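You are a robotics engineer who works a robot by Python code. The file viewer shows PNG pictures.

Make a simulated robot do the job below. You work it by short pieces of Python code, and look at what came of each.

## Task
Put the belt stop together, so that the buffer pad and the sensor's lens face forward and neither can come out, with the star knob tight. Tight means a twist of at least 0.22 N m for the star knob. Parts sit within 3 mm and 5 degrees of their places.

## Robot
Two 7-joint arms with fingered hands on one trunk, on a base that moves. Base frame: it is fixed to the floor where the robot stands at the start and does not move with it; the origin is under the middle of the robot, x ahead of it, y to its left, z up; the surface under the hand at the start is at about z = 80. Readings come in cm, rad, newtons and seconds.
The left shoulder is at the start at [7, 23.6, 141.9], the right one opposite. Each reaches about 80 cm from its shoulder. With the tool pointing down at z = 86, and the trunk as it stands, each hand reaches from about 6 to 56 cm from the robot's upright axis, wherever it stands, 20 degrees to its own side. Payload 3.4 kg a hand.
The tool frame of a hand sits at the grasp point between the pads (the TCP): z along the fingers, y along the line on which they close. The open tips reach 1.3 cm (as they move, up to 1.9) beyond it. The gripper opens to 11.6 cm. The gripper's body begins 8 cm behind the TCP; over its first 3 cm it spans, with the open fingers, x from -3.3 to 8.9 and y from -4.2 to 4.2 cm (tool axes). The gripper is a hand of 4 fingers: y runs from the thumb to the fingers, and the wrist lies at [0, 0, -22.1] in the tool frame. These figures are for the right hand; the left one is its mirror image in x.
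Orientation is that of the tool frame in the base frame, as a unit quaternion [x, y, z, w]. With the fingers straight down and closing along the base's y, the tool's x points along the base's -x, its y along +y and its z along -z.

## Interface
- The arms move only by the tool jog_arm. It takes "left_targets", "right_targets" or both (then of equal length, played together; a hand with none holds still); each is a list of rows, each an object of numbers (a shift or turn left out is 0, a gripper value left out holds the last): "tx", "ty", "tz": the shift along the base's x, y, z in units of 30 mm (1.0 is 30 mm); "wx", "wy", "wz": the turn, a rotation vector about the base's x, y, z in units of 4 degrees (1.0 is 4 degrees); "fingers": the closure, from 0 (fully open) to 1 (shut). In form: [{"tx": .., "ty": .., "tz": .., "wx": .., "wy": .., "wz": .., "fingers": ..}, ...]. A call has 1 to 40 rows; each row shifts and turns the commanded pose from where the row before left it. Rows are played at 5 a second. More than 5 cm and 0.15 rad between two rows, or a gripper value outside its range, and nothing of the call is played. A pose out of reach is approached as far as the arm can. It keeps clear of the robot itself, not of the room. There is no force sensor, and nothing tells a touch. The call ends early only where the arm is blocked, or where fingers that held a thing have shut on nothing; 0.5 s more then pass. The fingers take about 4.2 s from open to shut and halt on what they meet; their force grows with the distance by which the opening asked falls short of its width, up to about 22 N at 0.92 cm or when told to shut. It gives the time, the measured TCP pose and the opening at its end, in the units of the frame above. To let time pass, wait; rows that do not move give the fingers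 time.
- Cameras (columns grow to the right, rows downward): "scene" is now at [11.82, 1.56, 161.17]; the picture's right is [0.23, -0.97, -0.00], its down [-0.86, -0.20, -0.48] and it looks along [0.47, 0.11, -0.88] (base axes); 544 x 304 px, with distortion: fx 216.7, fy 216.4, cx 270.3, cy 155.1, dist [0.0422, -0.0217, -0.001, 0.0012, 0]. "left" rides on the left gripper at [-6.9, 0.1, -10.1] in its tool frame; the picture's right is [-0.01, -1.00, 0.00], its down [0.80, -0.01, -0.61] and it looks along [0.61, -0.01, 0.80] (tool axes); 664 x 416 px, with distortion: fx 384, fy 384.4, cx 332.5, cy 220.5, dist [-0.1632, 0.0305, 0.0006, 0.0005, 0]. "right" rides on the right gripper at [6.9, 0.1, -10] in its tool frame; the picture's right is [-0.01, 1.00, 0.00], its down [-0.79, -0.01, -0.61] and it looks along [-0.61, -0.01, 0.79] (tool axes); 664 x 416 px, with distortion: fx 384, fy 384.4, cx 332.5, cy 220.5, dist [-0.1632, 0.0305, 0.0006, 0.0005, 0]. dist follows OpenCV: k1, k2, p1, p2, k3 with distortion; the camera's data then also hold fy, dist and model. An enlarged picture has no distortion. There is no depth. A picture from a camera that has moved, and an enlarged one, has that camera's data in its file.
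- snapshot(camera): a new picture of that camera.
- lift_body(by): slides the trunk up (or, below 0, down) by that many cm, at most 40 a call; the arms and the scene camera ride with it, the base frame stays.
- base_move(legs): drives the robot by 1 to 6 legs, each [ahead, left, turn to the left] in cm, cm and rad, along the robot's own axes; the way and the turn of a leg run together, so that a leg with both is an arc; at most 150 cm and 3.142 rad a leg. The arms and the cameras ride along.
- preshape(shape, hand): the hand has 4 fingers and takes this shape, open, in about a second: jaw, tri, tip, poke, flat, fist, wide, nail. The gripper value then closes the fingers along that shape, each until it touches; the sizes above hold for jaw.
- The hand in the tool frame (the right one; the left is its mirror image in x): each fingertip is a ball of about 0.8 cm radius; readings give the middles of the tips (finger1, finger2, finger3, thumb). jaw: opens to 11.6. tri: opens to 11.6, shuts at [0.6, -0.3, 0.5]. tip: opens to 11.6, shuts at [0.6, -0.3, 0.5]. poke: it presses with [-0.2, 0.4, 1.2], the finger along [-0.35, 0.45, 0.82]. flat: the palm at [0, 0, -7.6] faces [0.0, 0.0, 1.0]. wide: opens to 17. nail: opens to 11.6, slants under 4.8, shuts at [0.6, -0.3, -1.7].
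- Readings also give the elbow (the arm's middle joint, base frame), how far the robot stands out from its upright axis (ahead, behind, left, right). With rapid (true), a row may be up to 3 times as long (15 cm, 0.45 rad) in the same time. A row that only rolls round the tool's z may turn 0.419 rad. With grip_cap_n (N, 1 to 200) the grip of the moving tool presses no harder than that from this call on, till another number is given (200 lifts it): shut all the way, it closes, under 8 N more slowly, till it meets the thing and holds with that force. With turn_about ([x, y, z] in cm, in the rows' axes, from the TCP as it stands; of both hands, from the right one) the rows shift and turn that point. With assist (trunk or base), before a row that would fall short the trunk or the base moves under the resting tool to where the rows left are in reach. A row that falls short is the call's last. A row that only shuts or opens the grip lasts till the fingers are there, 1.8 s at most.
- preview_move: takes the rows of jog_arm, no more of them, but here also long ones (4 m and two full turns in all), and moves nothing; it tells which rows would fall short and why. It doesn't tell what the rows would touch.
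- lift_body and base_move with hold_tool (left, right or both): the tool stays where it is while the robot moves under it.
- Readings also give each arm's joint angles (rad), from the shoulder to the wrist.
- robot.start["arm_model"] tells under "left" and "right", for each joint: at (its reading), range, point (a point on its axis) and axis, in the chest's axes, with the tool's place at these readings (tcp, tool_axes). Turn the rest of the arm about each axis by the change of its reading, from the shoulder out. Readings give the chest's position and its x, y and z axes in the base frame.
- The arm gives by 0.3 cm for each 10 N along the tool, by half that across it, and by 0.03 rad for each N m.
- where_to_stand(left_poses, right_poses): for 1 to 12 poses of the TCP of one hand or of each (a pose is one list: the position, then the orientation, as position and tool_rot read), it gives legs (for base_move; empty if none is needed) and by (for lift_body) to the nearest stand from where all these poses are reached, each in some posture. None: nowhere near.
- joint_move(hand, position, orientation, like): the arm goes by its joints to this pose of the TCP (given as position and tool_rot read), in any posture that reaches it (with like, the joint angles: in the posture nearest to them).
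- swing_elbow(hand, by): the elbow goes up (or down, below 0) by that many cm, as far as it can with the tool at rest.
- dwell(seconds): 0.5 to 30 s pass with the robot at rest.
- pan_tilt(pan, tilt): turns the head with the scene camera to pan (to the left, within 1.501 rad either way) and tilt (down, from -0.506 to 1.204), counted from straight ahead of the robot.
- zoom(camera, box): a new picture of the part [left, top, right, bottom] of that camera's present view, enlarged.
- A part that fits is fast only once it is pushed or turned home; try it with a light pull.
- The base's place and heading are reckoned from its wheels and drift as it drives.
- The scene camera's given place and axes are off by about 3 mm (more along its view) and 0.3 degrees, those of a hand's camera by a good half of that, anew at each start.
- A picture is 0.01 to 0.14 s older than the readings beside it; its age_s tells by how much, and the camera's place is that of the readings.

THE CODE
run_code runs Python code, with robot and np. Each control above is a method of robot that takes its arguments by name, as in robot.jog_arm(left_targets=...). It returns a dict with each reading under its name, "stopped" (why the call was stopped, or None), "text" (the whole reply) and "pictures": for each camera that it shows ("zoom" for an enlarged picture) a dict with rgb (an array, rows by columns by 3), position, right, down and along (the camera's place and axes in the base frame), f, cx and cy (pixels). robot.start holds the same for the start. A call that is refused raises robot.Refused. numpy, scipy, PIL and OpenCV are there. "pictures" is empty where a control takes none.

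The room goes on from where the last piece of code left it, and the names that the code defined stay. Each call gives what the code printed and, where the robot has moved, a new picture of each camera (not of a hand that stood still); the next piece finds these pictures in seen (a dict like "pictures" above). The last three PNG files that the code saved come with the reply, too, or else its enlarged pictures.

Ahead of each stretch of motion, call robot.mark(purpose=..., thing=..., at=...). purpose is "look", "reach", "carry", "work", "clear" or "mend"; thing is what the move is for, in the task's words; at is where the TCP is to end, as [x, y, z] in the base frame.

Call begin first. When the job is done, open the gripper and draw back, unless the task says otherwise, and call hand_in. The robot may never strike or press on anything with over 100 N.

Request:
begin()

```text
The code runs in /workdir/runs/start0.
t: 0.0
left_position: [42.08, 22.77, 109.17]
left_tool_rot: [0.0, 1.0, -0.001, 0.0]
left_grip_width: 11.59
left_shape: jaw
left_fingertips: [[-1.89, 6.57, 0.48], [1.91, 6.58, 0.55], [1.9, -6.58, 0.55], [-1.86, -6.64, 0.54]]
left_joint angles: [0.7, 0.925, -0.897, 1.99, -2.044, 1.689, -0.707]
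left_elbow: [20.08, 44.02, 128.97]
right_position: [55.11, -12.19, 108.61]
right_tool_rot: [0.0, 1.0, 0.0, -0.001]
right_grip_width: 11.57
right_shape: jaw
right_fingertips: [[1.92, 6.61, 0.54], [-1.9, 6.6, 0.57], [-1.94, -6.63, 0.47], [1.9, -6.59, 0.52]]
right_joint angles: [1.011, 0.337, -1.018, 1.237, 0.958, -1.686, -0.857]
right_elbow: [30.12, -30.14, 129.03]
trunk travel left (down, up): [-92.5, 1.5]
robot x, y, heading: [0.22, -0.53, -0.001]
stands out: [60.2, 26.3, 51.7, 38.0]
chest position: [0.47, 0.09, 141.73]
chest axes: [[1.0, 0.0, -0.0029], [0.0, 1.0, -0.0006], [0.0029, 0.0006, 1.0]]
head pan, tilt: [0.227, 1.07]
at 0 s; pictures: scene, right, left
```

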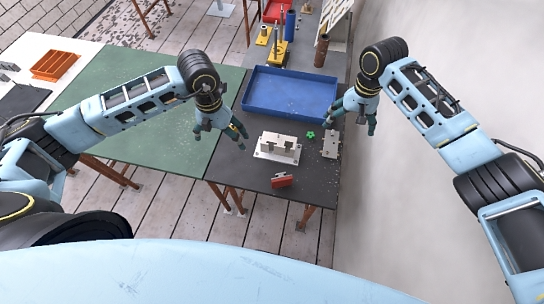

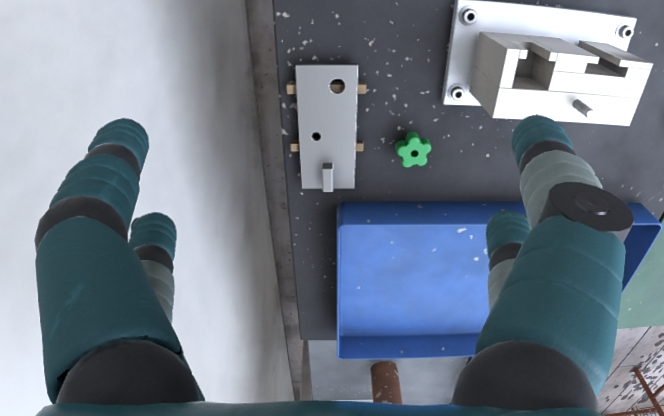

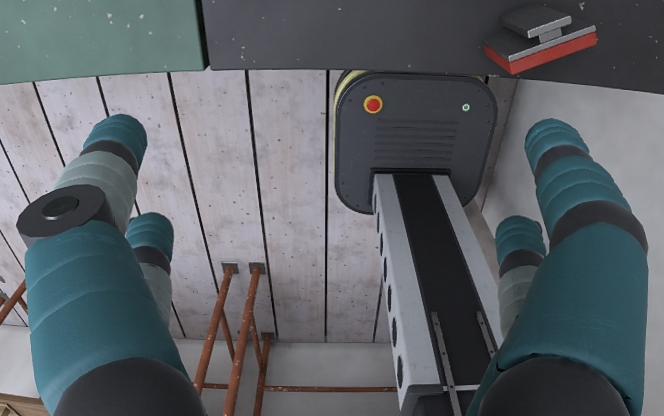

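```python
from PIL import Image
import os, json
print(robot.start.keys())
def save(p,name,scale=1):
    im=Image.fromarray(p['rgb'])
    if scale!=1: im=im.resize((int(im.width*scale),int(im.height*scale)),Image.LANCZOS)
    im.save(name)
z=robot.zoom(camera='scene',box=[235,105,355,205])
print(z['text'])
p=z['pictures']['zoom']
print({k:v for k,v in p.items() if k!='rgb'}, p['rgb'].shape)
save(p,'a.png')
z2=robot.zoom(camera='scene',box=[220,0,380,130])
save(z2['pictures']['zoom'],'b.png')
z3=robot.zoom(camera='right',box=[430,0,664,150])
save(z3['pictures']['zoom'],'c.png')
for k,v in robot.start['pictures'].items(): print(k,{a:b for a,b in v.items() if a!='rgb'})
```

```text
dict_keys(['stopped', 'text', 't', 'left_position', 'left_tool_rot', 'left_grip_width', 'left_shape', 'left_fingertips', 'left_joint angles', 'left_elbow', 'right_position', 'right_tool_rot', 'right_grip_width', 'right_shape', 'right_fingertips', 'right_joint angles', 'right_elbow', 'trunk travel left (down, up)', 'robot x, y, heading', 'stands out', 'chest position', 'chest axes', 'head pan, tilt', 'pictures', 'arm_model'])
3.08 times; it has an f, cx and cy of its own
{'position': array([ 11.82,   1.56, 161.17]), 'right': array([ 2.251e-01, -9.743e-01, -1.000e-04]), 'down': array([-0.8562, -0.1977, -0.4773]), 'along': array([ 0.465 ,  0.1075, -0.8787]), 'f': 666.4, 'cx': 196.9, 'cy': 153.7, 'age_s': 0.037} (307, 544, 3)
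scene {'position': array([ 11.82,   1.56, 161.17]), 'right': array([ 2.251e-01, -9.743e-01, -1.000e-04]), 'down': array([-0.8562, -0.1977, -0.4773]), 'along': array([ 0.465 ,  0.1075, -0.8787]), 'f': 216.7, 'cx': 270.3, 'cy': 155.1, 'fy': 216.4, 'dist': array([ 0.0422, -0.0217, -0.001 ,  0.0012,  0.    ]), 'model': 'radial', 'age_s': 0.037}
right {'position': array([ 48.26, -12.  , 118.74]), 'right': array([8.6e-03, 1.0e+00, 6.0e-04]), 'down': array([ 0.7956, -0.0073,  0.6059]), 'along': array([ 0.6058, -0.0047, -0.7956]), 'f': 384.0, 'cx': 332.5, 'cy': 220.5, 'fy': 384.4, 'dist': array([-0.1632,  0.0305,  0.0006,  0.0005,  0.    ]), 'model': 'radial', 'age_s': 0.039}
left {'position': array([ 49.13,  22.84, 119.01]), 'right': array([ 8.5e-03, -1.0e+00, -6.0e-04]), 'down': array([-0.7937, -0.0072,  0.6083]), 'along': array([-0.6083, -0.0047, -0.7937]), 'f': 384.0, 'cx': 332.5, 'cy': 220.5, 'fy': 384.4, 'dist': array([-0.1632,  0.0305,  0.0006,  0.0005,  0.    ]), 'model': 'radial', 'age_s': 0.028}
at 0 s; pictures: a.png, b.png, c.png
```

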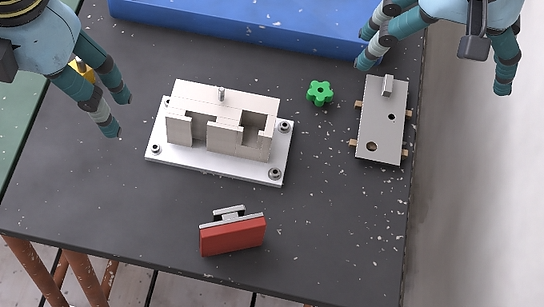

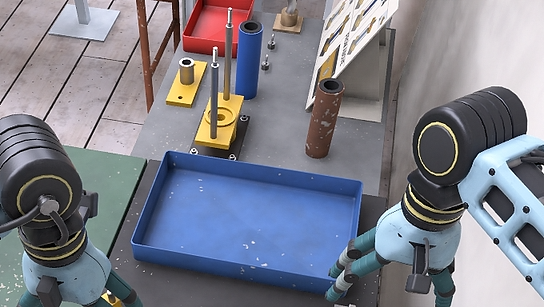

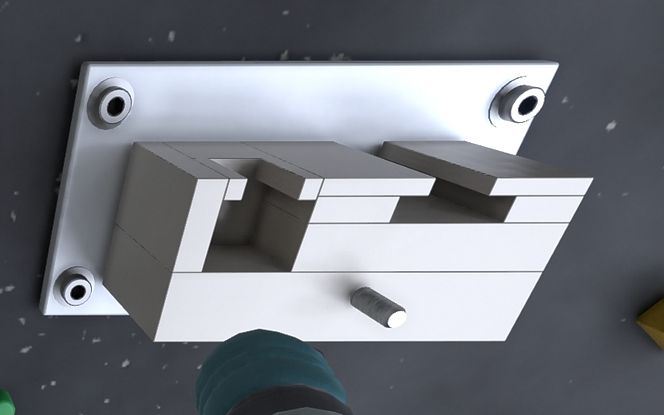

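```python
def zm(cam,box,name,scale=1.5):
    z=robot.zoom(camera=cam,box=box); p=z['pictures']['zoom']; save(p,name,scale); return p
zh=zm('scene',[246,122,310,170],'a.png',2)
zs=zm('scene',[210,105,270,150],'b.png',2)
zc=zm('right',[270,50,450,205],'c.png',1.6)
```

```text
at 0 s; pictures: a.png, b.png, c.png
```

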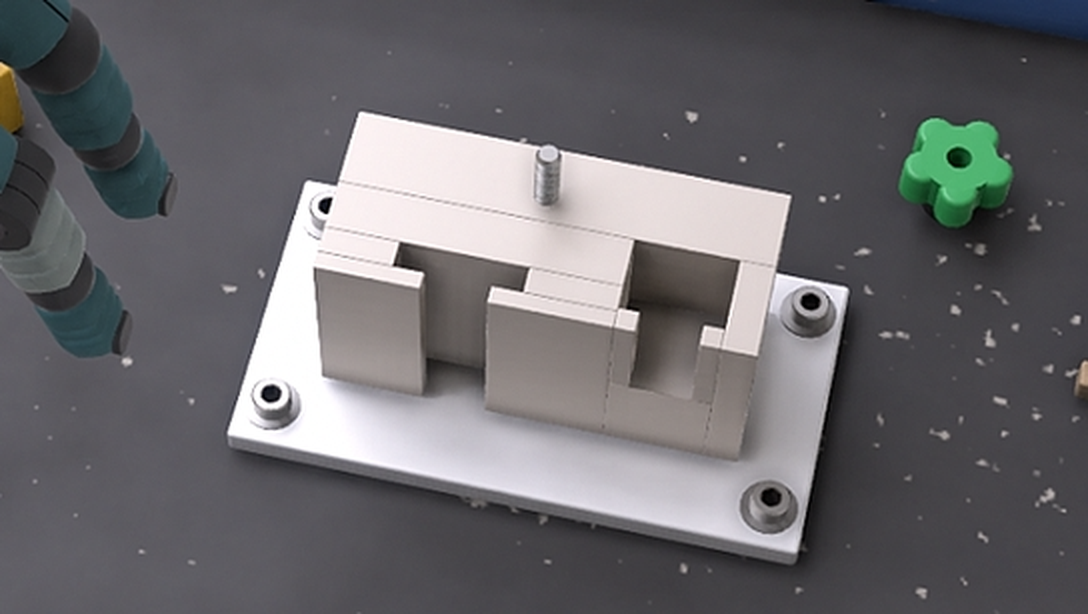

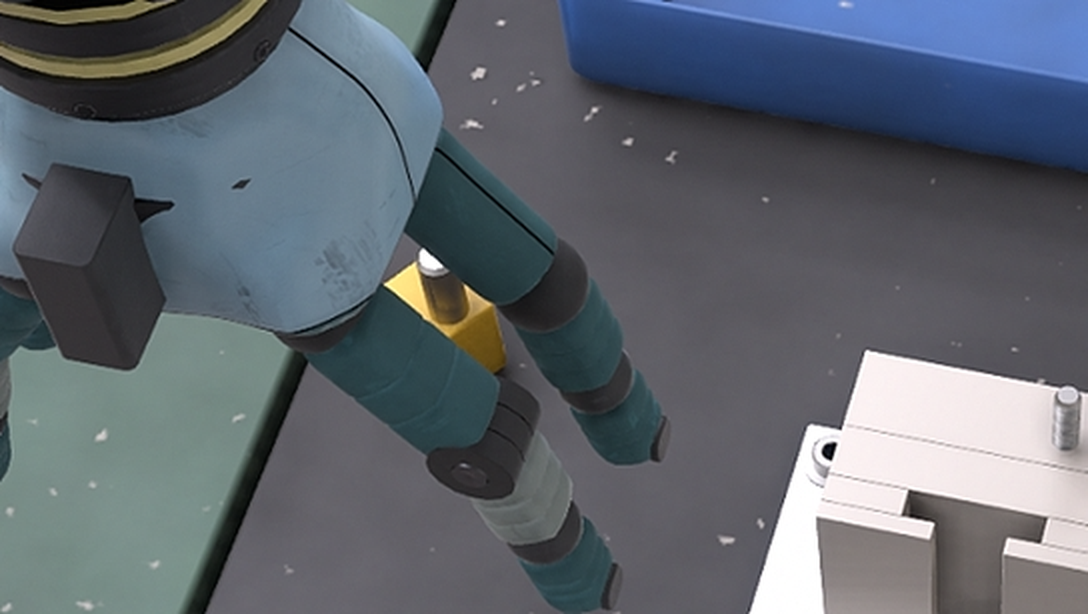

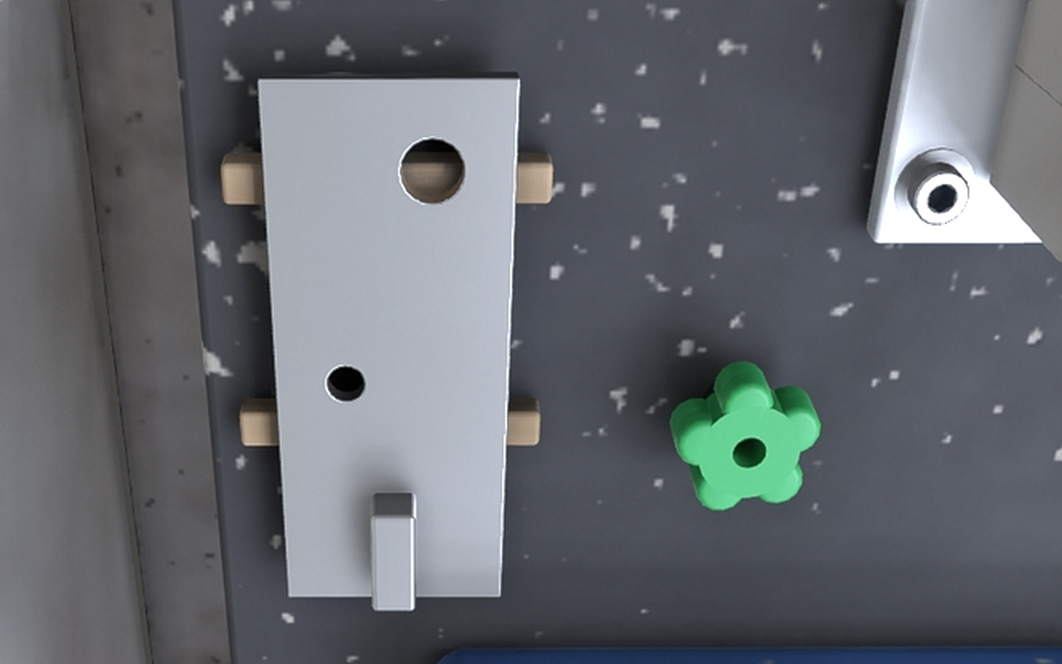

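```python
zb=zm('scene',[260,162,304,196],'a.png',2)
zb2=zm('left',[470,0,620,90],'b.png',1.6)
zc2=zm('scene',[298,120,350,164],'c.png',2)
```

```text
at 0 s; pictures: a.png, b.png, c.png
```

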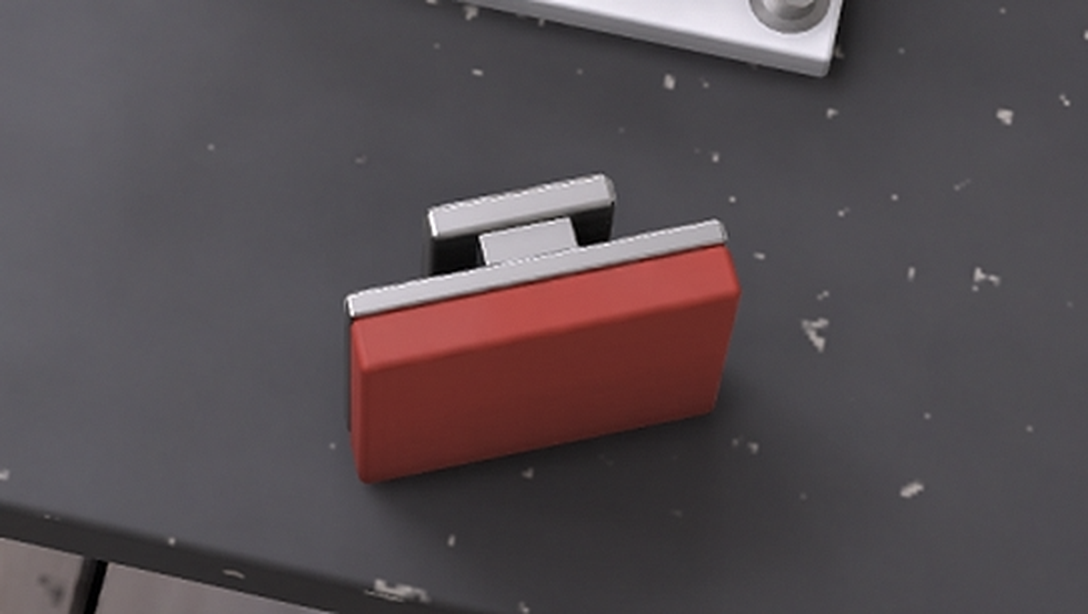

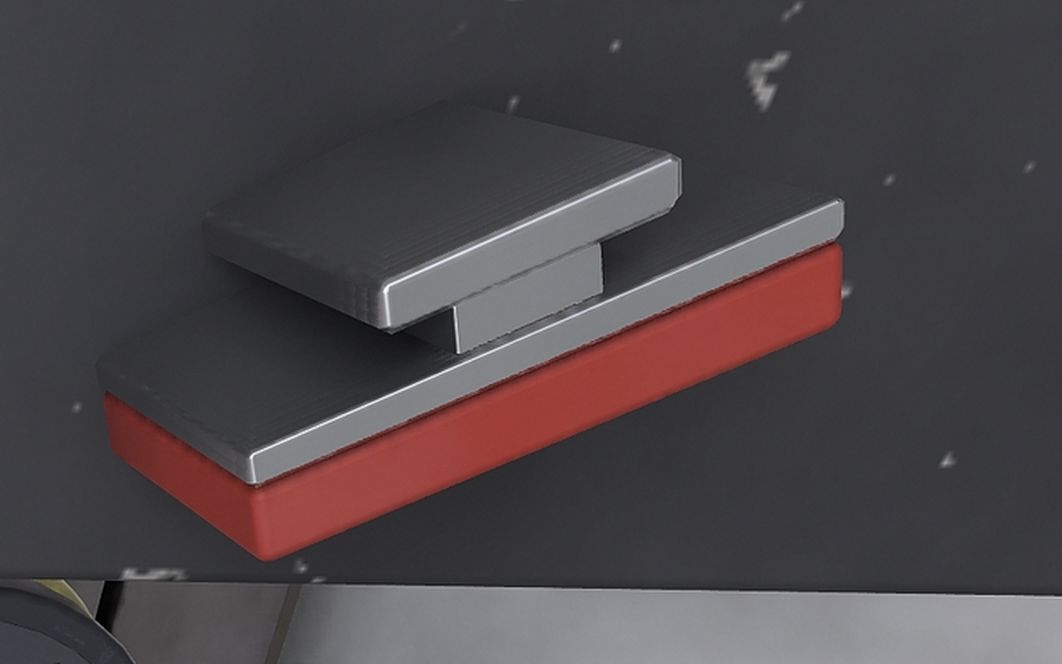

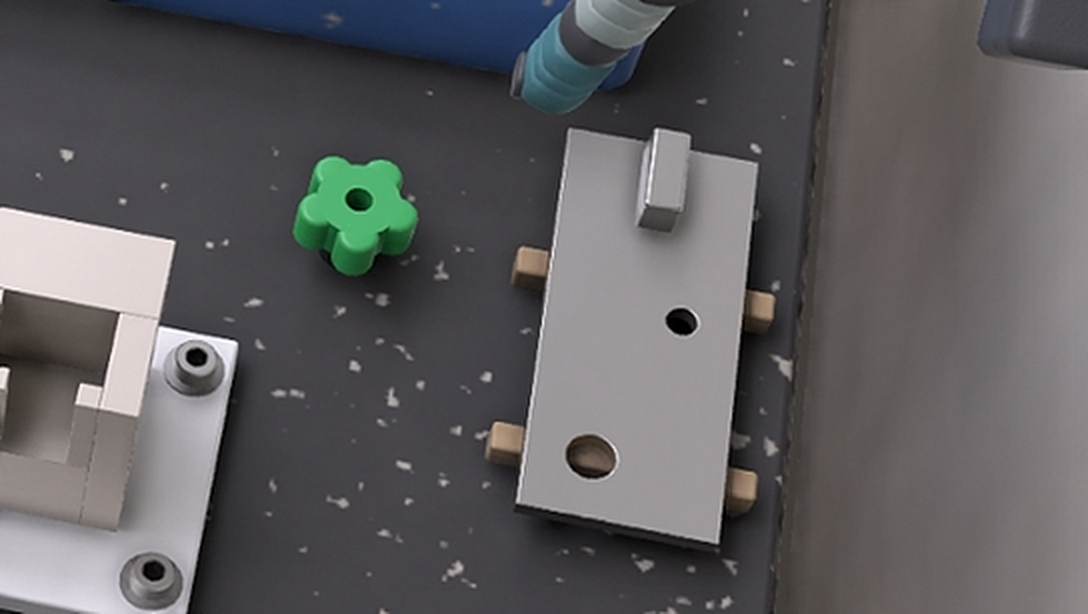

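```python
import cv2
from scipy.spatial.transform import Rotation as Rot
from scipy.optimize import least_squares
np.set_printoptions(precision=3,suppress=True,linewidth=150)
def ray(p,uv,s=1):
    u=(uv[0]+0.5)/s-0.5; v=(uv[1]+0.5)/s-0.5
    fy=p.get('fy',p['f'])
    if 'dist' in p:
        K=np.array([[p['f'],0,p['cx']],[0,fy,p['cy']],[0,0,1]])
        x,y=cv2.undistortPoints(np.array([[[u,v]]],float),K,np.array(p['dist']))[0,0]
    else:
        x=(u-p['cx'])/p['f']; y=(v-p['cy'])/fy
    d=np.array(p['right'])*x+np.array(p['down'])*y+np.array(p['along'])
    return np.array(p['position'],float), d/np.linalg.norm(d)
def proj(p,X,s=1):
    X=np.atleast_2d(np.array(X,float))-np.array(p['position'])
    z=X@np.array(p['along']); x=X@np.array(p['right'])/z; y=X@np.array(p['down'])/z
    if 'dist' in p:
        k1,k2,p1,p2,k3=p['dist']; r2=x*x+y*y; rad=1+k1*r2+k2*r2*r2+k3*r2**3
        x,y=x*rad+2*p1*x*y+p2*(r2+2*x*x), y*rad+p1*(r2+2*y*y)+2*p2*x*y
    uv=np.stack([x*p['f']+p['cx'],y*p.get('fy',p['f'])+p['cy']],-1)
    return (uv+0.5)*s-0.5
def tri(*rays):
    A=np.zeros((3,3)); b=np.zeros(3)
    for o,d in rays:
        M=np.eye(3)-np.outer(d,d); A+=M; b+=M@o
    X=np.linalg.solve(A,b)
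    e=[np.linalg.norm(np.cross(X-o,d)) for o,d in rays]
    return X,np.round(e,3)
def onz(r,z):
    o,d=r; return o+d*(z-o[2])/d[2]
zr=z3['pictures']['zoom']
pairs={'top back left':((360,112),(505,340)),'top back right':((791,194),(154,341)),'top front left':((314,266),(594,178)),'top front right':((758,355),(197,179)),
'stud top':((548,153),(397,319)),'pocket back left':((633,240),(292,271)),'pocket back right':((740,261),(202,272)),
'slot back left':((400,241),(504,222)),'slot back right':((529,267),(390,222)),
'lipL front':((421,286),(496,178)),'lipR front':((489,302),(434,178)),
'bolt FR':((771,496),(115,105)),'bolt FL':((271,393),(527,104)),'bolt BR':((811,301),(77,292)),
'plate FR':((798,555),(82,64)),'plate FL':((228,435),(559,63)),'plate BR':((850,287),(44,314))}
for k,(a,b) in pairs.items(): print(k,*tri(ray(zh,a,2),ray(zr,b)))
print()
pairs={'c far left':((568,128),(500,596)),'c far right':((757,162),(289,596)),'c near left':((517,505),(519,79)),'c near right':((720,543),(259,80)),
'big hole':((591,456),(432,170)),'small hole':((682,321),(345,383)),'knob hole':((359,199),(749,452)),
'tab far left':((656,128),(414,609)),'tab far right':((690,134),(374,609)),'tab near left':((646,203),(415,517)),'tab near right':((682,209),(372,517))}
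for k,(a,b) in pairs.items(): print(k,*tri(ray(zc2,a,2),ray(zc,b,1.6)))
print()
pairs={'T back left':((428,211),(385,288)),'T back right':((607,175),(675,155)),'plate back left':((347,298),(252,455)),'plate back right':((721,221),(842,200)),
'pad front left':((364,370),(268,558)),'pad front right':((738,290),(840,320)),'neck back left':((480,235),(455,307)),'neck back right':((569,217),(601,243)),'speck':((816,335),(765,280)),'speck2':((911,489),(947,460))}
for k,(a,b) in pairs.items(): print(k,*tri(ray(zb,a,2),ray(zb2,b,1.6)))
print(onz(ray(zs,(500,372),2),80))
```

```text
top back left [60.752 15.679 88.156] [0.106 0.106]
top back right [60.605  1.723 88.366] [0.133 0.133]
top front left [54.818 15.671 88.217] [0.084 0.084]
top front right [54.707  1.728 88.333] [0.097 0.097]
stud top [58.962  9.236 90.55 ] [0.107 0.107]
pocket back left [57.947  6.237 88.231] [0.098 0.098]
pocket back right [57.938  2.862 88.252] [0.089 0.089]
slot back left [56.275 13.282 88.228] [0.104 0.104]
slot back right [56.245  9.17  88.225] [0.113 0.113]
lipL front [54.817 12.26  88.226] [0.121 0.121]
lipR front [54.79  10.112 88.163] [0.098 0.098]
bolt FR [53.234  0.42  82.294] [0.118 0.118]
bolt FL [53.394 17.006 82.035] [0.122 0.122]
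bolt BR [60.699  0.376 82.258] [0.125 0.125]
plate FR [51.944 -0.816 81.131] [0.131 0.131]
plate FL [52.054 18.173 81.158] [0.082 0.082]
plate BR [61.88  -0.805 81.729] [0.106 0.106]

c far left [71.643 -9.693 82.277] [0.146 0.146]
c far right [ 70.742 -15.385  83.557] [0.137 0.137]
c near left [57.865 -9.65  82.25 ] [0.037 0.037]
c near right [ 57.682 -15.463  82.738] [0.011 0.011]
big hole [ 59.746 -11.573  82.667] [0.073 0.073]
small hole [ 64.813 -13.72   83.045] [0.088 0.088]
knob hole [66.772 -3.556 83.257] [0.149 0.149]
tab far left [ 70.752 -12.066  84.266] [0.142 0.142]
tab far right [ 70.698 -13.107  84.343] [0.152 0.152]
tab near left [ 67.927 -12.024  84.288] [0.104 0.104]
tab near right [ 67.826 -13.092  84.456] [0.115 0.115]

T back left [44.018  6.9   86.817] [0.113 0.113]
T back right [45.665  3.466 86.767] [0.094 0.094]
plate back left [41.787  8.087 86.755] [0.134 0.134]
plate back right [45.156  0.968 86.818] [0.097 0.097]
pad front left [40.331  7.398 86.76 ] [0.135 0.135]
pad front right [43.688  0.349 86.912] [0.104 0.104]
neck back left [43.775  5.754 86.702] [0.102 0.102]
neck back right [44.586  4.036 86.732] [0.114 0.114]
speck [44.036 -1.129 83.468] [0.474 0.474]
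speck2 [41.256 -3.987 84.445] [0.174 0.174]
[62.811 28.883 80.   ]
at 0 s; pictures: none, as the robot has not moved
```

```python
am=robot.start['arm_model']
print(json.dumps(am,default=lambda o:o.tolist()))
S0=robot.start['pictures']['scene']; L0=robot.start['pictures']['left']; R0=robot.start['pictures']['right']
for uv in [(228,210),(242,213),(302,226),(135,187)]: print('foot',onz(ray(S0,uv),0))
for uv in [(203,179),(336,209),(247,70),(346,85)]: print('table',onz(ray(S0,uv),80))
for uv in [(336,100),(340,200),(495,110),(410,72)]: print('base',onz(ray(L0,uv),25),onz(ray(L0,uv),30))
for uv in [(333,260),(337,215)]: print('wall',onz(ray(S0,uv),0))
q=[0,1,0,0]
print(robot.where_to_stand(left_poses=[[63,30,85]+q,[56.5,4.5,90]+q,[56.5,4.5,96]+q],right_poses=[[43,4,85]+q,[54,11,96]+q,[54,11,86]+q,[65,-12,82]+q,[67,-3.5,82]+q,[59,9,91]+q])['text'])
zz=zm('scene',[190,170,350,270],'a.png',2)
zz2=zm('left',[300,40,540,230],'b.png',1.5)
zz3=zm('scene',[310,70,400,145],'c.png',2)
```

```text
{"left": {"at": [0.69988, 0.92433, -0.89675, 1.9902, -2.04413, 1.68896, -0.70703], "range": [[-1.15192, 2.96706], [-0.40143, 2.56563], [-2.56563, 2.56563], [0.03491, 2.51327], [-2.86234, 2.86234], [-2.00713, 2.00713], [-3.00197, 3.00197]], "point": [[6.58, 16.84, 0.04], [6.58, 23.53, 0.04], [9.78, 30.08, -3.73], [19.75, 44.01, -12.72], [28.06, 38.22, -12.84], [41.36, 22.64, -10.35], [41.39, 22.65, -15.85]], "axis": [[0.0, -1.0, -0.0006], [0.763, -0.0004, 0.6464], [-0.3894, -0.7985, 0.4592], [-0.2741, -0.3755, -0.8854], [-0.6446, 0.755, -0.1206], [0.7602, 0.6497, 0.004], [-0.0048, -0.0006, 1.0]], "slides": [false, false, false, false, false, false, false], "tcp": [41.47, 22.66, -32.49], "tool_axes": [[-1.0, -0.0001, -0.0048], [-0.0001, 1.0, 0.0006], [0.0048, 0.0006, -1.0]]}, "right": {"at":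 [1.01124, 0.3365, -1.01735, 1.23761, 0.95766, -1.68581, -0.85643], "range": [[-1.15192, 2.96706], [-0.40143, 2.56563], [-2.56563, 2.56563], [0.03491, 2.51327], [-2.86234, 2.86234], [-2.00713, 2.00713], [-3.00197, 3.00197]], "point": [[6.58, -17.0, 0.02], [6.58, -23.69, 0.01], [13.16, -26.4, -4.08], [29.98, -30.41, -12.78], [38.95, -25.74, -13.25], [54.43, -12.31, -10.8], [54.46, -12.3, -16.3]], "axis": [[0.0, -1.0, -0.0006], [-0.5284, 0.0005, -0.849], [0.8014, -0.3298, -0.4989], [0.3022, -0.4966, 0.8137], [0.7499, 0.6508, 0.1187], [0.6552, -0.7555, 0.0027], [0.0048, 0.0006, -1.0]], "slides": [false, false, false, false, false, false, false], "tcp": [54.54, -12.29, -32.95], "tool_axes": [[-1.0, -0.0001, -0.0048], [-0.0001, 1.0, 0.0006], [0.0048, 0.0006, -1.0]]}}
foot [44.804 41.422  0.   ]
foot [44.999 30.672  0.   ]
foot [ 45.853 -13.818   0.   ]
foot [ 45.958 117.183   0.   ]
table [38.052 35.328 80.   ]
table [ 37.931 -17.564  80.   ]
table [102.702  35.433  80.   ]
table [103.232 -16.998  80.   ]
base [15.325 21.734 25.   ] [17.123 21.793 30.   ]
base [-15.25   20.125  25.   ] [-11.826  20.27   30.   ]
base [ 13.942 -19.989  25.   ] [ 15.814 -17.711  30.   ]
base [22.865  3.775 25.   ] [24.262  4.789 30.   ]
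wall [ 29.056 -37.127   0.   ]
wall [ 59.405 -37.468   0.   ]
legs: [[22.5, 7.5, 0.0]]
by: -20.0
at 0 s; pictures: scene, a.png, b.png, c.png
```

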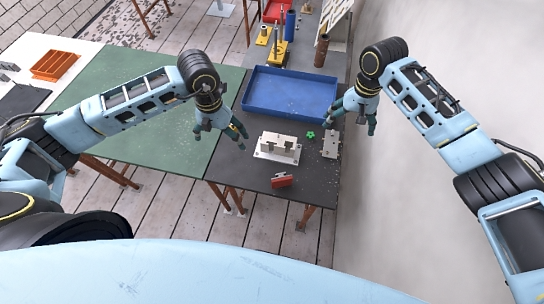

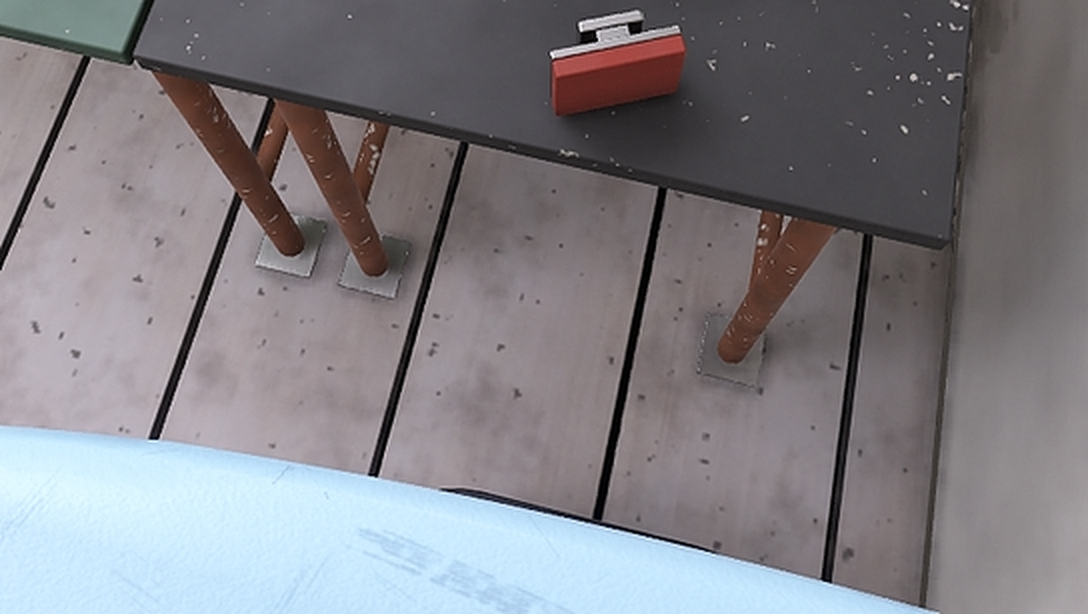

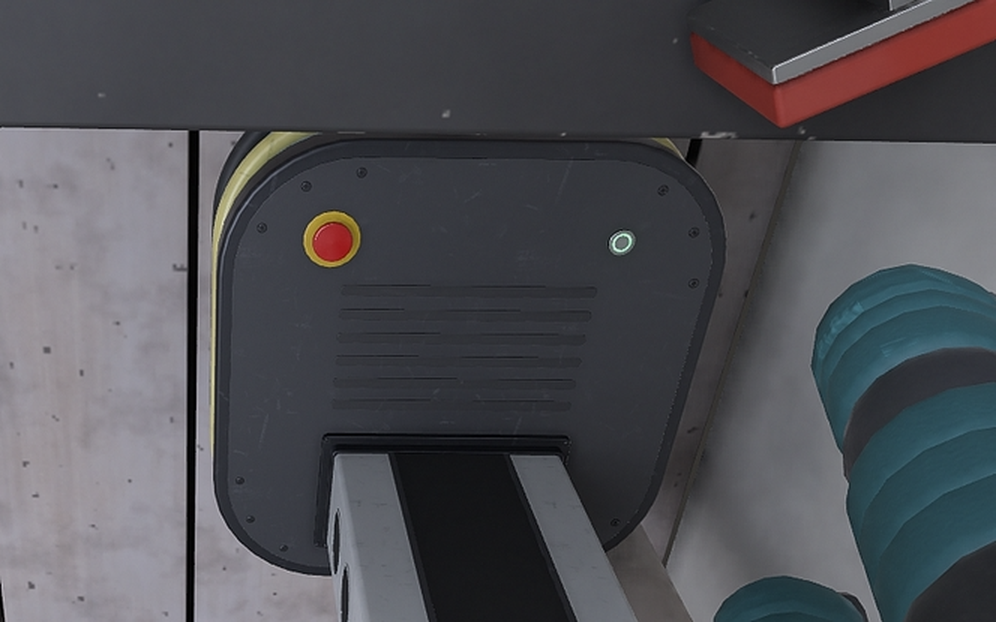

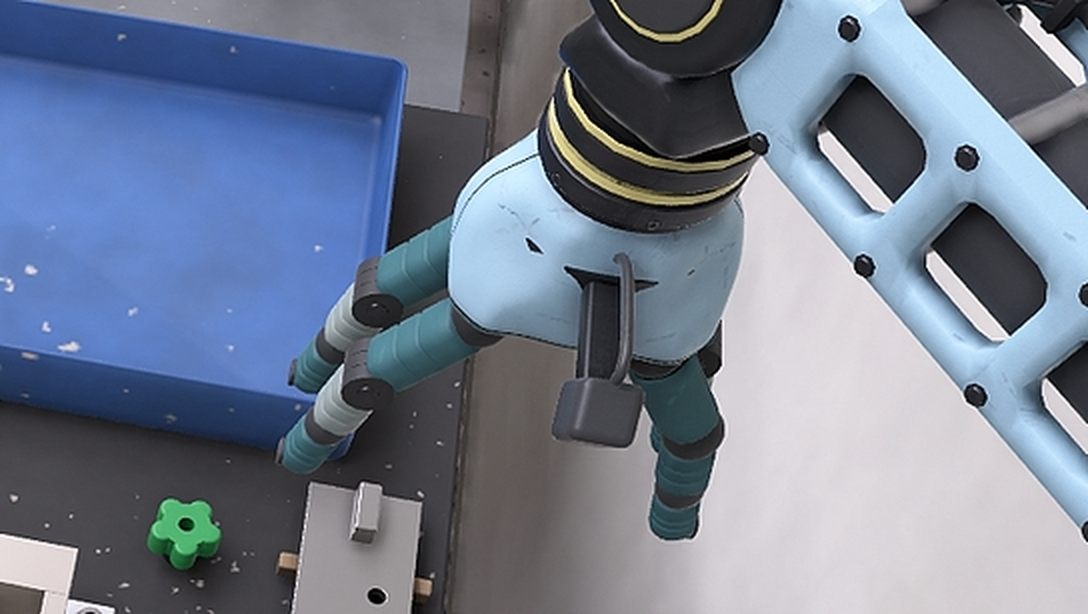

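```python
for uv in [(922,612),(940,420),(956,255)]: print('wall',onz(ray(zz,uv,2),0))
for uv in [(800,143),(667,565)]: print('wallL',onz(ray(zz2,uv,1.5),0))
for uv in [(697,375),(757,387),(338,289),(394,298)]: print('footplate',onz(ray(zz,uv,2),0.3))
for uv in [(450,489),(560,510),(700,547)]: print('base front',[onz(ray(zz,uv,2),h) for h in (5,15,25)])
for uv in [(213,300),(300,131),(470,133),(724,230)]: print('base L',[onz(ray(zz2,uv,1.5),h) for h in (5,15,25)])
def fk(side,qj,full=False):
    m=am[side]; R=np.eye(3); t=np.zeros(3); pts=[]
    for i in range(7):
        a=np.array(m['axis'][i],float); a/=np.linalg.norm(a); p0=np.array(m['point'][i],float)
        pts.append(R@p0+t)
        Ri=Rot.from_rotvec(a*(qj[i]-m['at'][i])).as_matrix()
        t=t+R@(p0-Ri@p0); R=R@Ri
    tcp=R@np.array(m['tcp'])+t; A=R@np.array(m['tool_axes']).T
    return (tcp,A,pts) if full else (tcp,A)
print(fk('right',robot.start['right_joint angles']))
# preview equivalent poses (as if the base had moved by 14,13 and the trunk by -13)
def pv(side,P):
    cur=np.array(robot.start[side+'_position']); rows=[]
    for p_ in P:
        p_=np.array(p_)-np.array([14,13,-13]); d=(p_-cur)/3; cur=p_
        rows.append(dict(tx=d[0],ty=d[1],tz=d[2]))
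    r=robot.preview_move(**{side+'_targets':rows}); print(r['text'])
pv('right',[[62,-12.5,95],[62,-12.5,82],[62,-12.5,95],[58,6,95],[67,-3.5,95],[67,-3.5,82],[67,-3.5,95],[59,9,92]])
pv('left',[[42,4,100],[42,4,86],[42,4,96],[54,11,96],[54,11,87],[54,11,98],[63,30,95],[63,30,84],[63,30,96],[56.5,4.5,96],[56.5,4.5,90]])
```

```text
wall [ 23.065 -36.825   0.   ]
wall [ 42.863 -36.984   0.   ]
wall [ 62.049 -37.2     0.   ]
wallL [ 15.331 -36.767   0.   ]
wallL [-37.052 -36.594  -0.   ]
footplate [41.425 -9.31   0.3  ]
footplate [ 41.674 -16.219   0.3  ]
footplate [41.47  33.726  0.3  ]
footplate [41.954 26.984  0.3  ]
base front [array([23.055, 14.795,  5.   ]), array([22.336, 13.947, 15.   ]), array([21.616, 13.1  , 25.   ])]
base front [array([23.7  ,  2.846,  5.   ]), array([22.94 ,  2.764, 15.   ]), array([22.179,  2.681, 25.   ])]
base front [array([ 23.542, -12.295,   5.   ]), array([ 22.791, -11.408,  15.   ]), array([ 22.04 , -10.521,  25.   ])]
base L [array([ 0.35 , 21.989,  5.   ]), array([ 4.629, 22.063, 15.   ]), array([ 8.907, 22.138, 25.   ])]
base L [array([17.445, 13.864,  5.   ]), array([20.224, 14.651, 15.   ]), array([23.004, 15.439, 25.   ])]
base L [array([17.402, -2.407,  5.   ]), array([20.185, -0.193, 15.   ]), array([22.968,  2.022, 25.   ])]
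base L [array([  8.224, -29.348,   5.   ]), array([ 11.812, -24.77 ,  15.   ]), array([ 15.4  , -20.193,  25.   ])]
(array([ 54.521, -12.334, -32.992]), array([[-1.   , -0.   ,  0.004],
       [-0.   ,  1.   , -0.   ],
       [-0.004, -0.   , -1.   ]]))
every row is in reach
right fingertips at the last pose, as now bent (base frame): [[43.0, 2.6, 104.5], [46.8, 2.6, 104.5], [46.8, -10.6, 104.5], [43.0, -10.6, 104.5]]
every row is in reach
left fingertips at the last pose, as now bent (base frame): [[44.3, -1.9, 102.5], [40.5, -1.9, 102.5], [40.5, -15.1, 102.5], [44.3, -15.1, 102.5]]
at 0 s; pictures: scene
```

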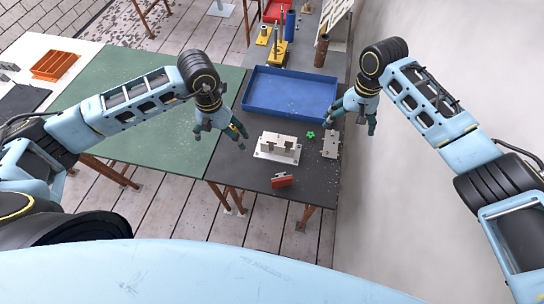

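```python
pre={}
pre['h_scene']=zh; pre['h_right']=zr; pre['b_scene']=zb; pre['b_left']=zb2; pre['c_scene']=zc2; pre['c_right']=zc
robot.mark(purpose="reach",thing="buffer pad",at=[42,4,100])
r=robot.base_move(legs=[[13.3,15.5,0]])
print(r['text'])
r=robot.lift_body(by=-13)
print(r['text'])
```

```text
t: 2.4
left_position: [55.07, 38.25, 109.13]
left_tool_rot: [-0.001, 1.0, 0.0, -0.001]
left_grip_width: 11.59
left_shape: jaw
left_fingertips: [[-1.89, 6.57, 0.48], [1.91, 6.58, 0.55], [1.9, -6.58, 0.55], [-1.86, -6.64, 0.54]]
left_joint angles: [0.7, 0.925, -0.897, 1.991, -2.044, 1.689, -0.707]
left_elbow: [33.36, 59.27, 129.1]
right_position: [68.53, 3.25, 108.67]
right_tool_rot: [-0.002, 1.0, 0.0, -0.002]
right_grip_width: 11.57
right_shape: jaw
right_fingertips: [[1.92, 6.61, 0.54], [-1.9, 6.6, 0.57], [-1.94, -6.63, 0.47], [1.9, -6.59, 0.52]]
right_joint angles: [1.011, 0.339, -1.018, 1.239, 0.958, -1.688, -0.855]
right_elbow: [43.85, -14.76, 128.84]
trunk travel left (down, up): [-92.5, 1.5]
robot x, y, heading: [13.74, 15.5, 0.008]
stands out: [60.1, 26.3, 51.6, 38.1]
chest position: [13.63, 15.3, 141.77]
chest axes: [[1.0, 0.0034, -0.0022], [-0.0034, 1.0, 0.0001], [0.0022, -0.0001, 1.0]]
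head pan, tilt: [0.227, 1.07]
t: 4.7
left_position: [55.23, 38.31, 96.17]
left_tool_rot: [-0.001, 1.0, -0.001, -0.001]
left_grip_width: 11.59
left_shape: jaw
left_fingertips: [[-1.89, 6.57, 0.48], [1.91, 6.58, 0.55], [1.9, -6.58, 0.55], [-1.86, -6.64, 0.54]]
left_joint angles: [0.7, 0.925, -0.895, 1.99, -2.042, 1.689, -0.709]
left_elbow: [33.04, 59.63, 116.01]
right_position: [68.57, 3.44, 95.7]
right_tool_rot: [-0.002, 1.0, -0.001, -0.002]
right_grip_width: 11.57
right_shape: jaw
right_fingertips: [[1.92, 6.61, 0.54], [-1.9, 6.6, 0.57], [-1.94, -6.63, 0.47], [1.9, -6.59, 0.52]]
right_joint angles: [1.014, 0.339, -1.019, 1.239, 0.962, -1.686, -0.855]
right_elbow: [43.79, -14.87, 116.06]
trunk travel left (down, up): [-79.5, 14.5]
robot x, y, heading: [13.74, 15.5, 0.008]
stands out: [60.1, 26.3, 51.7, 38.1]
chest position: [13.64, 15.56, 128.79]
chest axes: [[1.0, 0.0034, -0.0027], [-0.0034, 1.0, -0.0006], [0.0027, 0.0006, 1.0]]
head pan, tilt: [0.227, 1.07]
at 5 s; pictures: scene, right, left
```

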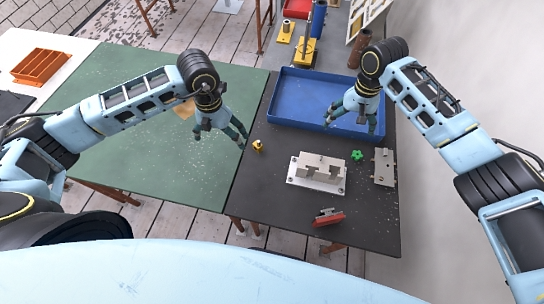

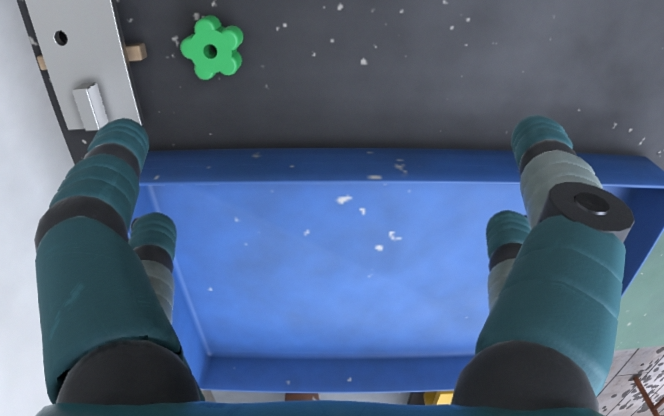

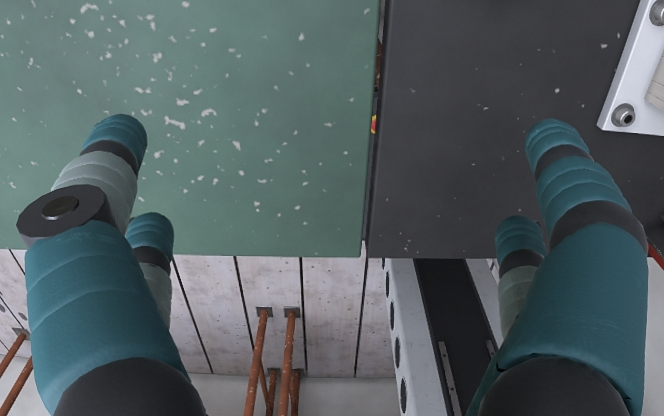

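```python
last=r
S1,L1,R1=seen['scene'],seen['left'],seen['right']
s1=zm('scene',[240,133,276,157],'a.png',2)
h1=zm('scene',[278,148,356,198],'b.png',2)
b1=zm('scene',[306,202,352,232],'c.png',2)
print(s1['f'],h1['f'],b1['f'],S1['position'])
```

```text
2769.9 1330.6 2225.0 [ 25.09  16.97 148.19]
at 5 s; pictures: a.png, b.png, c.png
```

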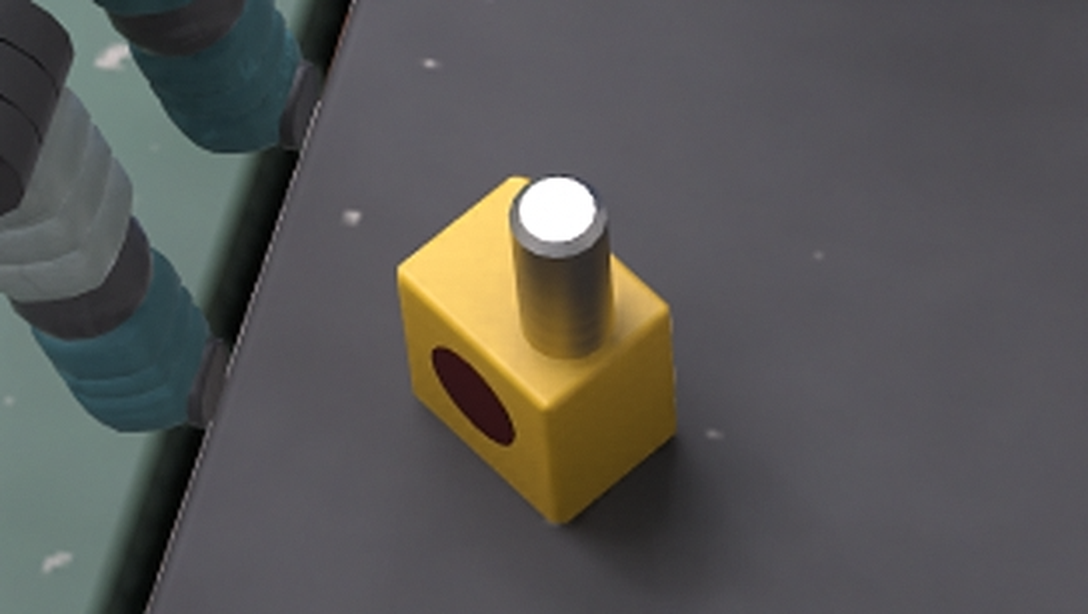

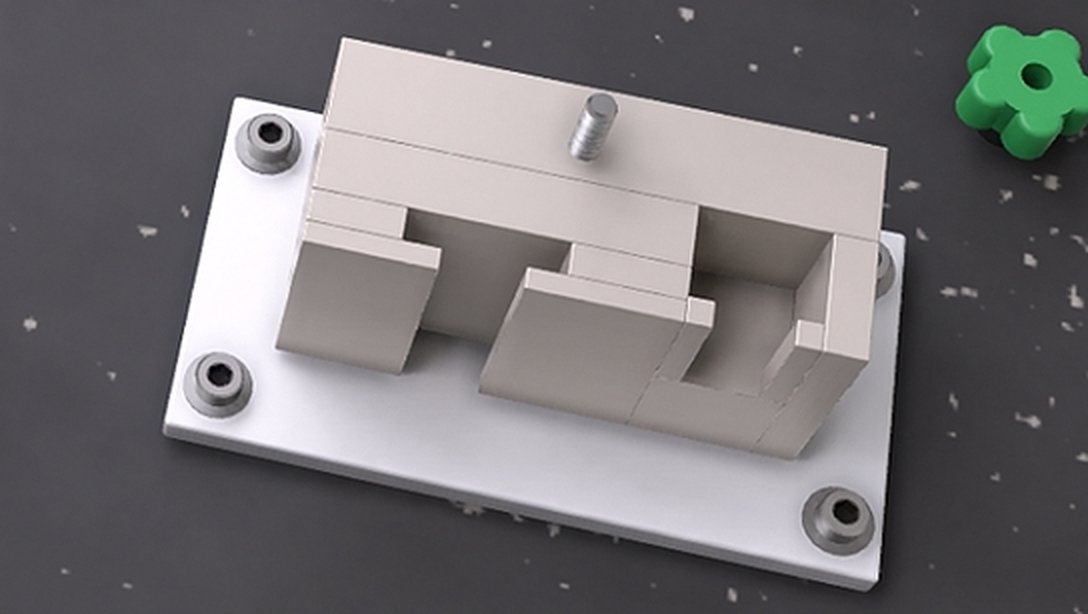

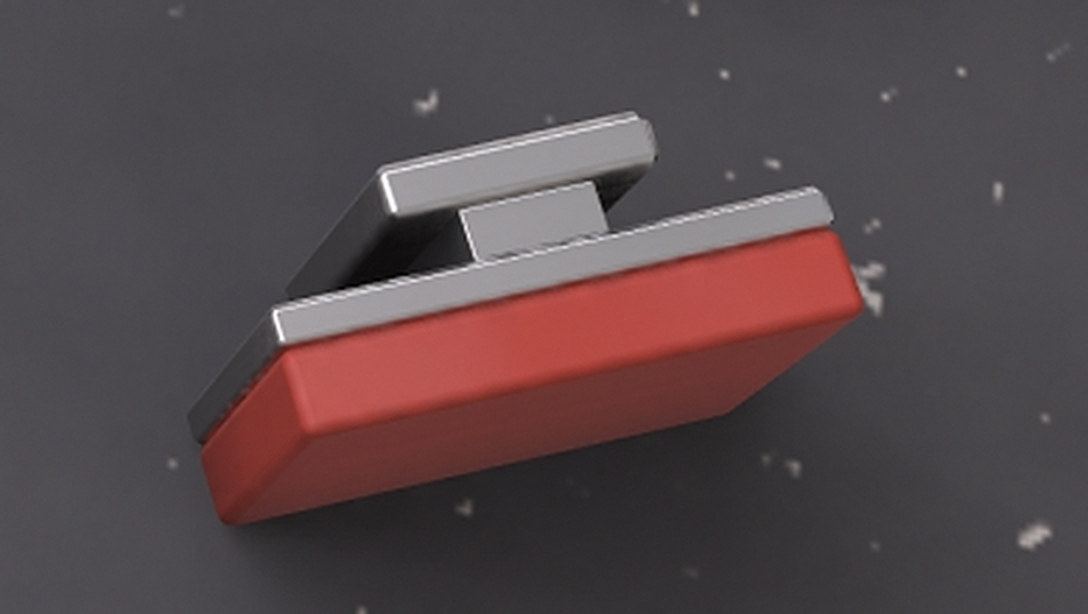

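```python
H={'top back left':((360,112),(505,340),(343,38)),'top back right':((791,194),(154,341),(887,148)),'top front left':((314,266),(594,178),(302,239)),'top front right':((758,355),(197,179),(867,360)),
'stud top':((548,153),(397,319),(601,105)),'pocket back left':((633,240),(292,271),(699,205)),'pocket back right':((740,261),(202,272),(835,234)),
'slot back left':((400,241),(504,222),(408,207)),'slot back right':((529,267),(390,222),(573,242)),
'lipL front':((421,286),(496,178),(437,267)),'lipR front':((489,302),(434,178),(525,286)),
'bolt FR':((771,496),(115,105),(845,511)),'bolt FL':((271,393),(527,104),(220,375)),
'plate FR':((798,555),(82,64),(877,582)),'plate FL':((228,435),(559,63),(166,423)),'bot front right':((738,459),(134,142),(797,459)),'bot front left':((322,376),(384,141),(277,347))}
for k,(a,b,c) in H.items(): print(k,*tri(ray(zh,a,2),ray(zr,b),ray(h1,c,2)), '| s0+s1',*tri(ray(zh,a,2),ray(h1,c,2)))
B={'T back left':((428,211),(385,288),(381,169)),'plate back left':((347,298),(252,455),(274,309)),'plate back right':((721,221),(842,200),(818,187)),
'pad front left':((364,370),(268,558),(308,438)),'pad front right':((738,290),(840,320),(862,310)),'neck back left':((480,235),(455,307),(460,210)),'neck back right':((569,217),(601,243),(593,181))}
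for k,(a,b,c) in B.items(): print(k,*tri(ray(zb,a,2),ray(zb2,b,1.6),ray(b1,c,2)), '| s0+s1',*tri(ray(zb,a,2),ray(b1,c,2)))
print('speck',*tri(ray(zb,(911,489),2),ray(b1,(1034,536),2)))
print('speck',*tri(ray(zb,(816,335),2),ray(b1,(869,285),2)))
print('pad bottom', onz(ray(b1,(226,525),2),80), onz(ray(b1,(730,413),2),80))
for uv in [(557,525),(677,436),(412,393)]: print('sensor bottom',onz(ray(s1,uv,2),80))
for h in (83.2,83.5,83.8):
    print(h,[onz(ray(s1,uv,2),h) for uv in [(547,410),(670,306),(397,268),(517,175)]])
print(tri(ray(s1,(557,209),2),ray(zs,(433,260),2)))
```

```text
top back left [60.588 15.546 88.278] [0.215 0.051 0.194] | s0+s1 [59.698 15.451 89.688] [0.128 0.128]
top back right [60.422  1.642 88.526] [0.229 0.074 0.187] | s0+s1 [59.738  1.815 89.621] [0.144 0.144]
top front left [54.691 15.582 88.273] [0.188 0.052 0.206] | s0+s1 [53.975 15.489 89.567] [0.126 0.126]
top front right [54.577  1.676 88.386] [0.196 0.063 0.211] | s0+s1 [54.005  1.827 89.41 ] [0.143 0.143]
stud top [58.788  9.125 90.667] [0.223 0.058 0.218] | s0+s1 [58.003  9.167 91.906] [0.15 0.15]
pocket back left [57.77   6.113 88.422] [0.204 0.065 0.186] | s0+s1 [57.013  6.215 89.69 ] [0.1 0.1]
pocket back right [57.741  2.75  88.462] [0.202 0.075 0.204] | s0+s1 [56.996  2.912 89.685] [0.11 0.11]
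slot back left [56.13  13.168 88.331] [0.212 0.055 0.203] | s0+s1 [55.338 13.124 89.726] [0.122 0.122]
slot back right [56.083  9.046 88.373] [0.224 0.065 0.206] | s0+s1 [55.281  9.095 89.785] [0.117 0.117]
lipL front [54.696 12.188 88.271] [0.22  0.054 0.199] | s0+s1 [54.018 12.172 89.531] [0.142 0.142]
lipR front [54.661 10.017 88.26 ] [0.194 0.054 0.185] | s0+s1 [53.99  10.04  89.488] [0.109 0.109]
bolt FR [53.12   0.376 82.34 ] [0.207 0.071 0.195] | s0+s1 [52.551  0.564 83.518] [0.126 0.126]
bolt FL [53.257 16.898 82.126] [0.234 0.062 0.222] | s0+s1 [52.403 16.753 83.911] [0.121 0.121]
plate FR [51.831 -0.863 81.194] [0.217 0.083 0.191] | s0+s1 [51.251 -0.637 82.467] [0.114 0.114]
plate FL [51.922 18.055 81.259] [0.193 0.066 0.217] | s0+s1 [51.131 17.884 82.959] [0.095 0.095]
bot front right [54.504  1.621 81.827] [0.199 0.079 0.212] | s0+s1 [53.821  1.8   83.166] [0.109 0.109]
bot front left [56.102 15.55  77.547] [1.071 1.013 0.211] | s0+s1 [53.837 15.448 83.113] [0.088 0.088]
T back left [43.895  6.784 86.655] [0.223 0.179 0.296] | s0+s1 [43.182  6.897 88.371] [0.078 0.078]
plate back left [41.659  7.973 86.6  ] [0.237 0.186 0.291] | s0+s1 [40.982  8.065 88.382] [0.058 0.058]
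plate back right [45.031  0.855 86.676] [0.197 0.185 0.295] | s0+s1 [44.384  1.08  88.126] [0.104 0.104]
pad front left [40.154  7.279 86.566] [0.27  0.222 0.362] | s0+s1 [39.439  7.408 88.558] [0.118 0.118]
pad front right [43.524  0.202 86.745] [0.25  0.213 0.37 ] | s0+s1 [42.759  0.496 88.576] [0.13 0.13]
neck back left [43.639  5.633 86.533] [0.229 0.181 0.316] | s0+s1 [42.919  5.775 88.288] [0.099 0.099]
neck back right [44.452  3.903 86.568] [0.234 0.196 0.324] | s0+s1 [43.693  4.093 88.344] [0.092 0.092]
speck [42.092 -4.032 81.634] [0.093 0.093]
speck [45.165 -1.481 81.55 ] [0.071 0.071]
pad bottom [39.856  7.127 80.   ] [43.18   0.018 80.   ]
sensor bottom [60.844 29.725 80.   ]
sensor bottom [62.63  28.433 80.   ]
sensor bottom [62.453 32.282 80.   ]
83.2 [array([60.86, 29.71, 83.2 ]), array([62.838, 28.489, 83.2  ]), array([62.573, 32.294, 83.2  ]), array([64.414, 31.076, 83.2  ])]
83.5 [array([60.695, 29.652, 83.5  ]), array([62.664, 28.436, 83.5  ]), array([62.4  , 32.223, 83.5  ]), array([64.232, 31.011, 83.5  ])]
83.8 [array([60.53 , 29.593, 83.8  ]), array([62.49 , 28.382, 83.8  ]), array([62.227, 32.153, 83.8  ]), array([64.051, 30.946, 83.8  ])]
(array([61.087, 29.349, 88.177]), array([0.06, 0.06]))
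at 5 s; pictures: none, as the robot has not moved
```

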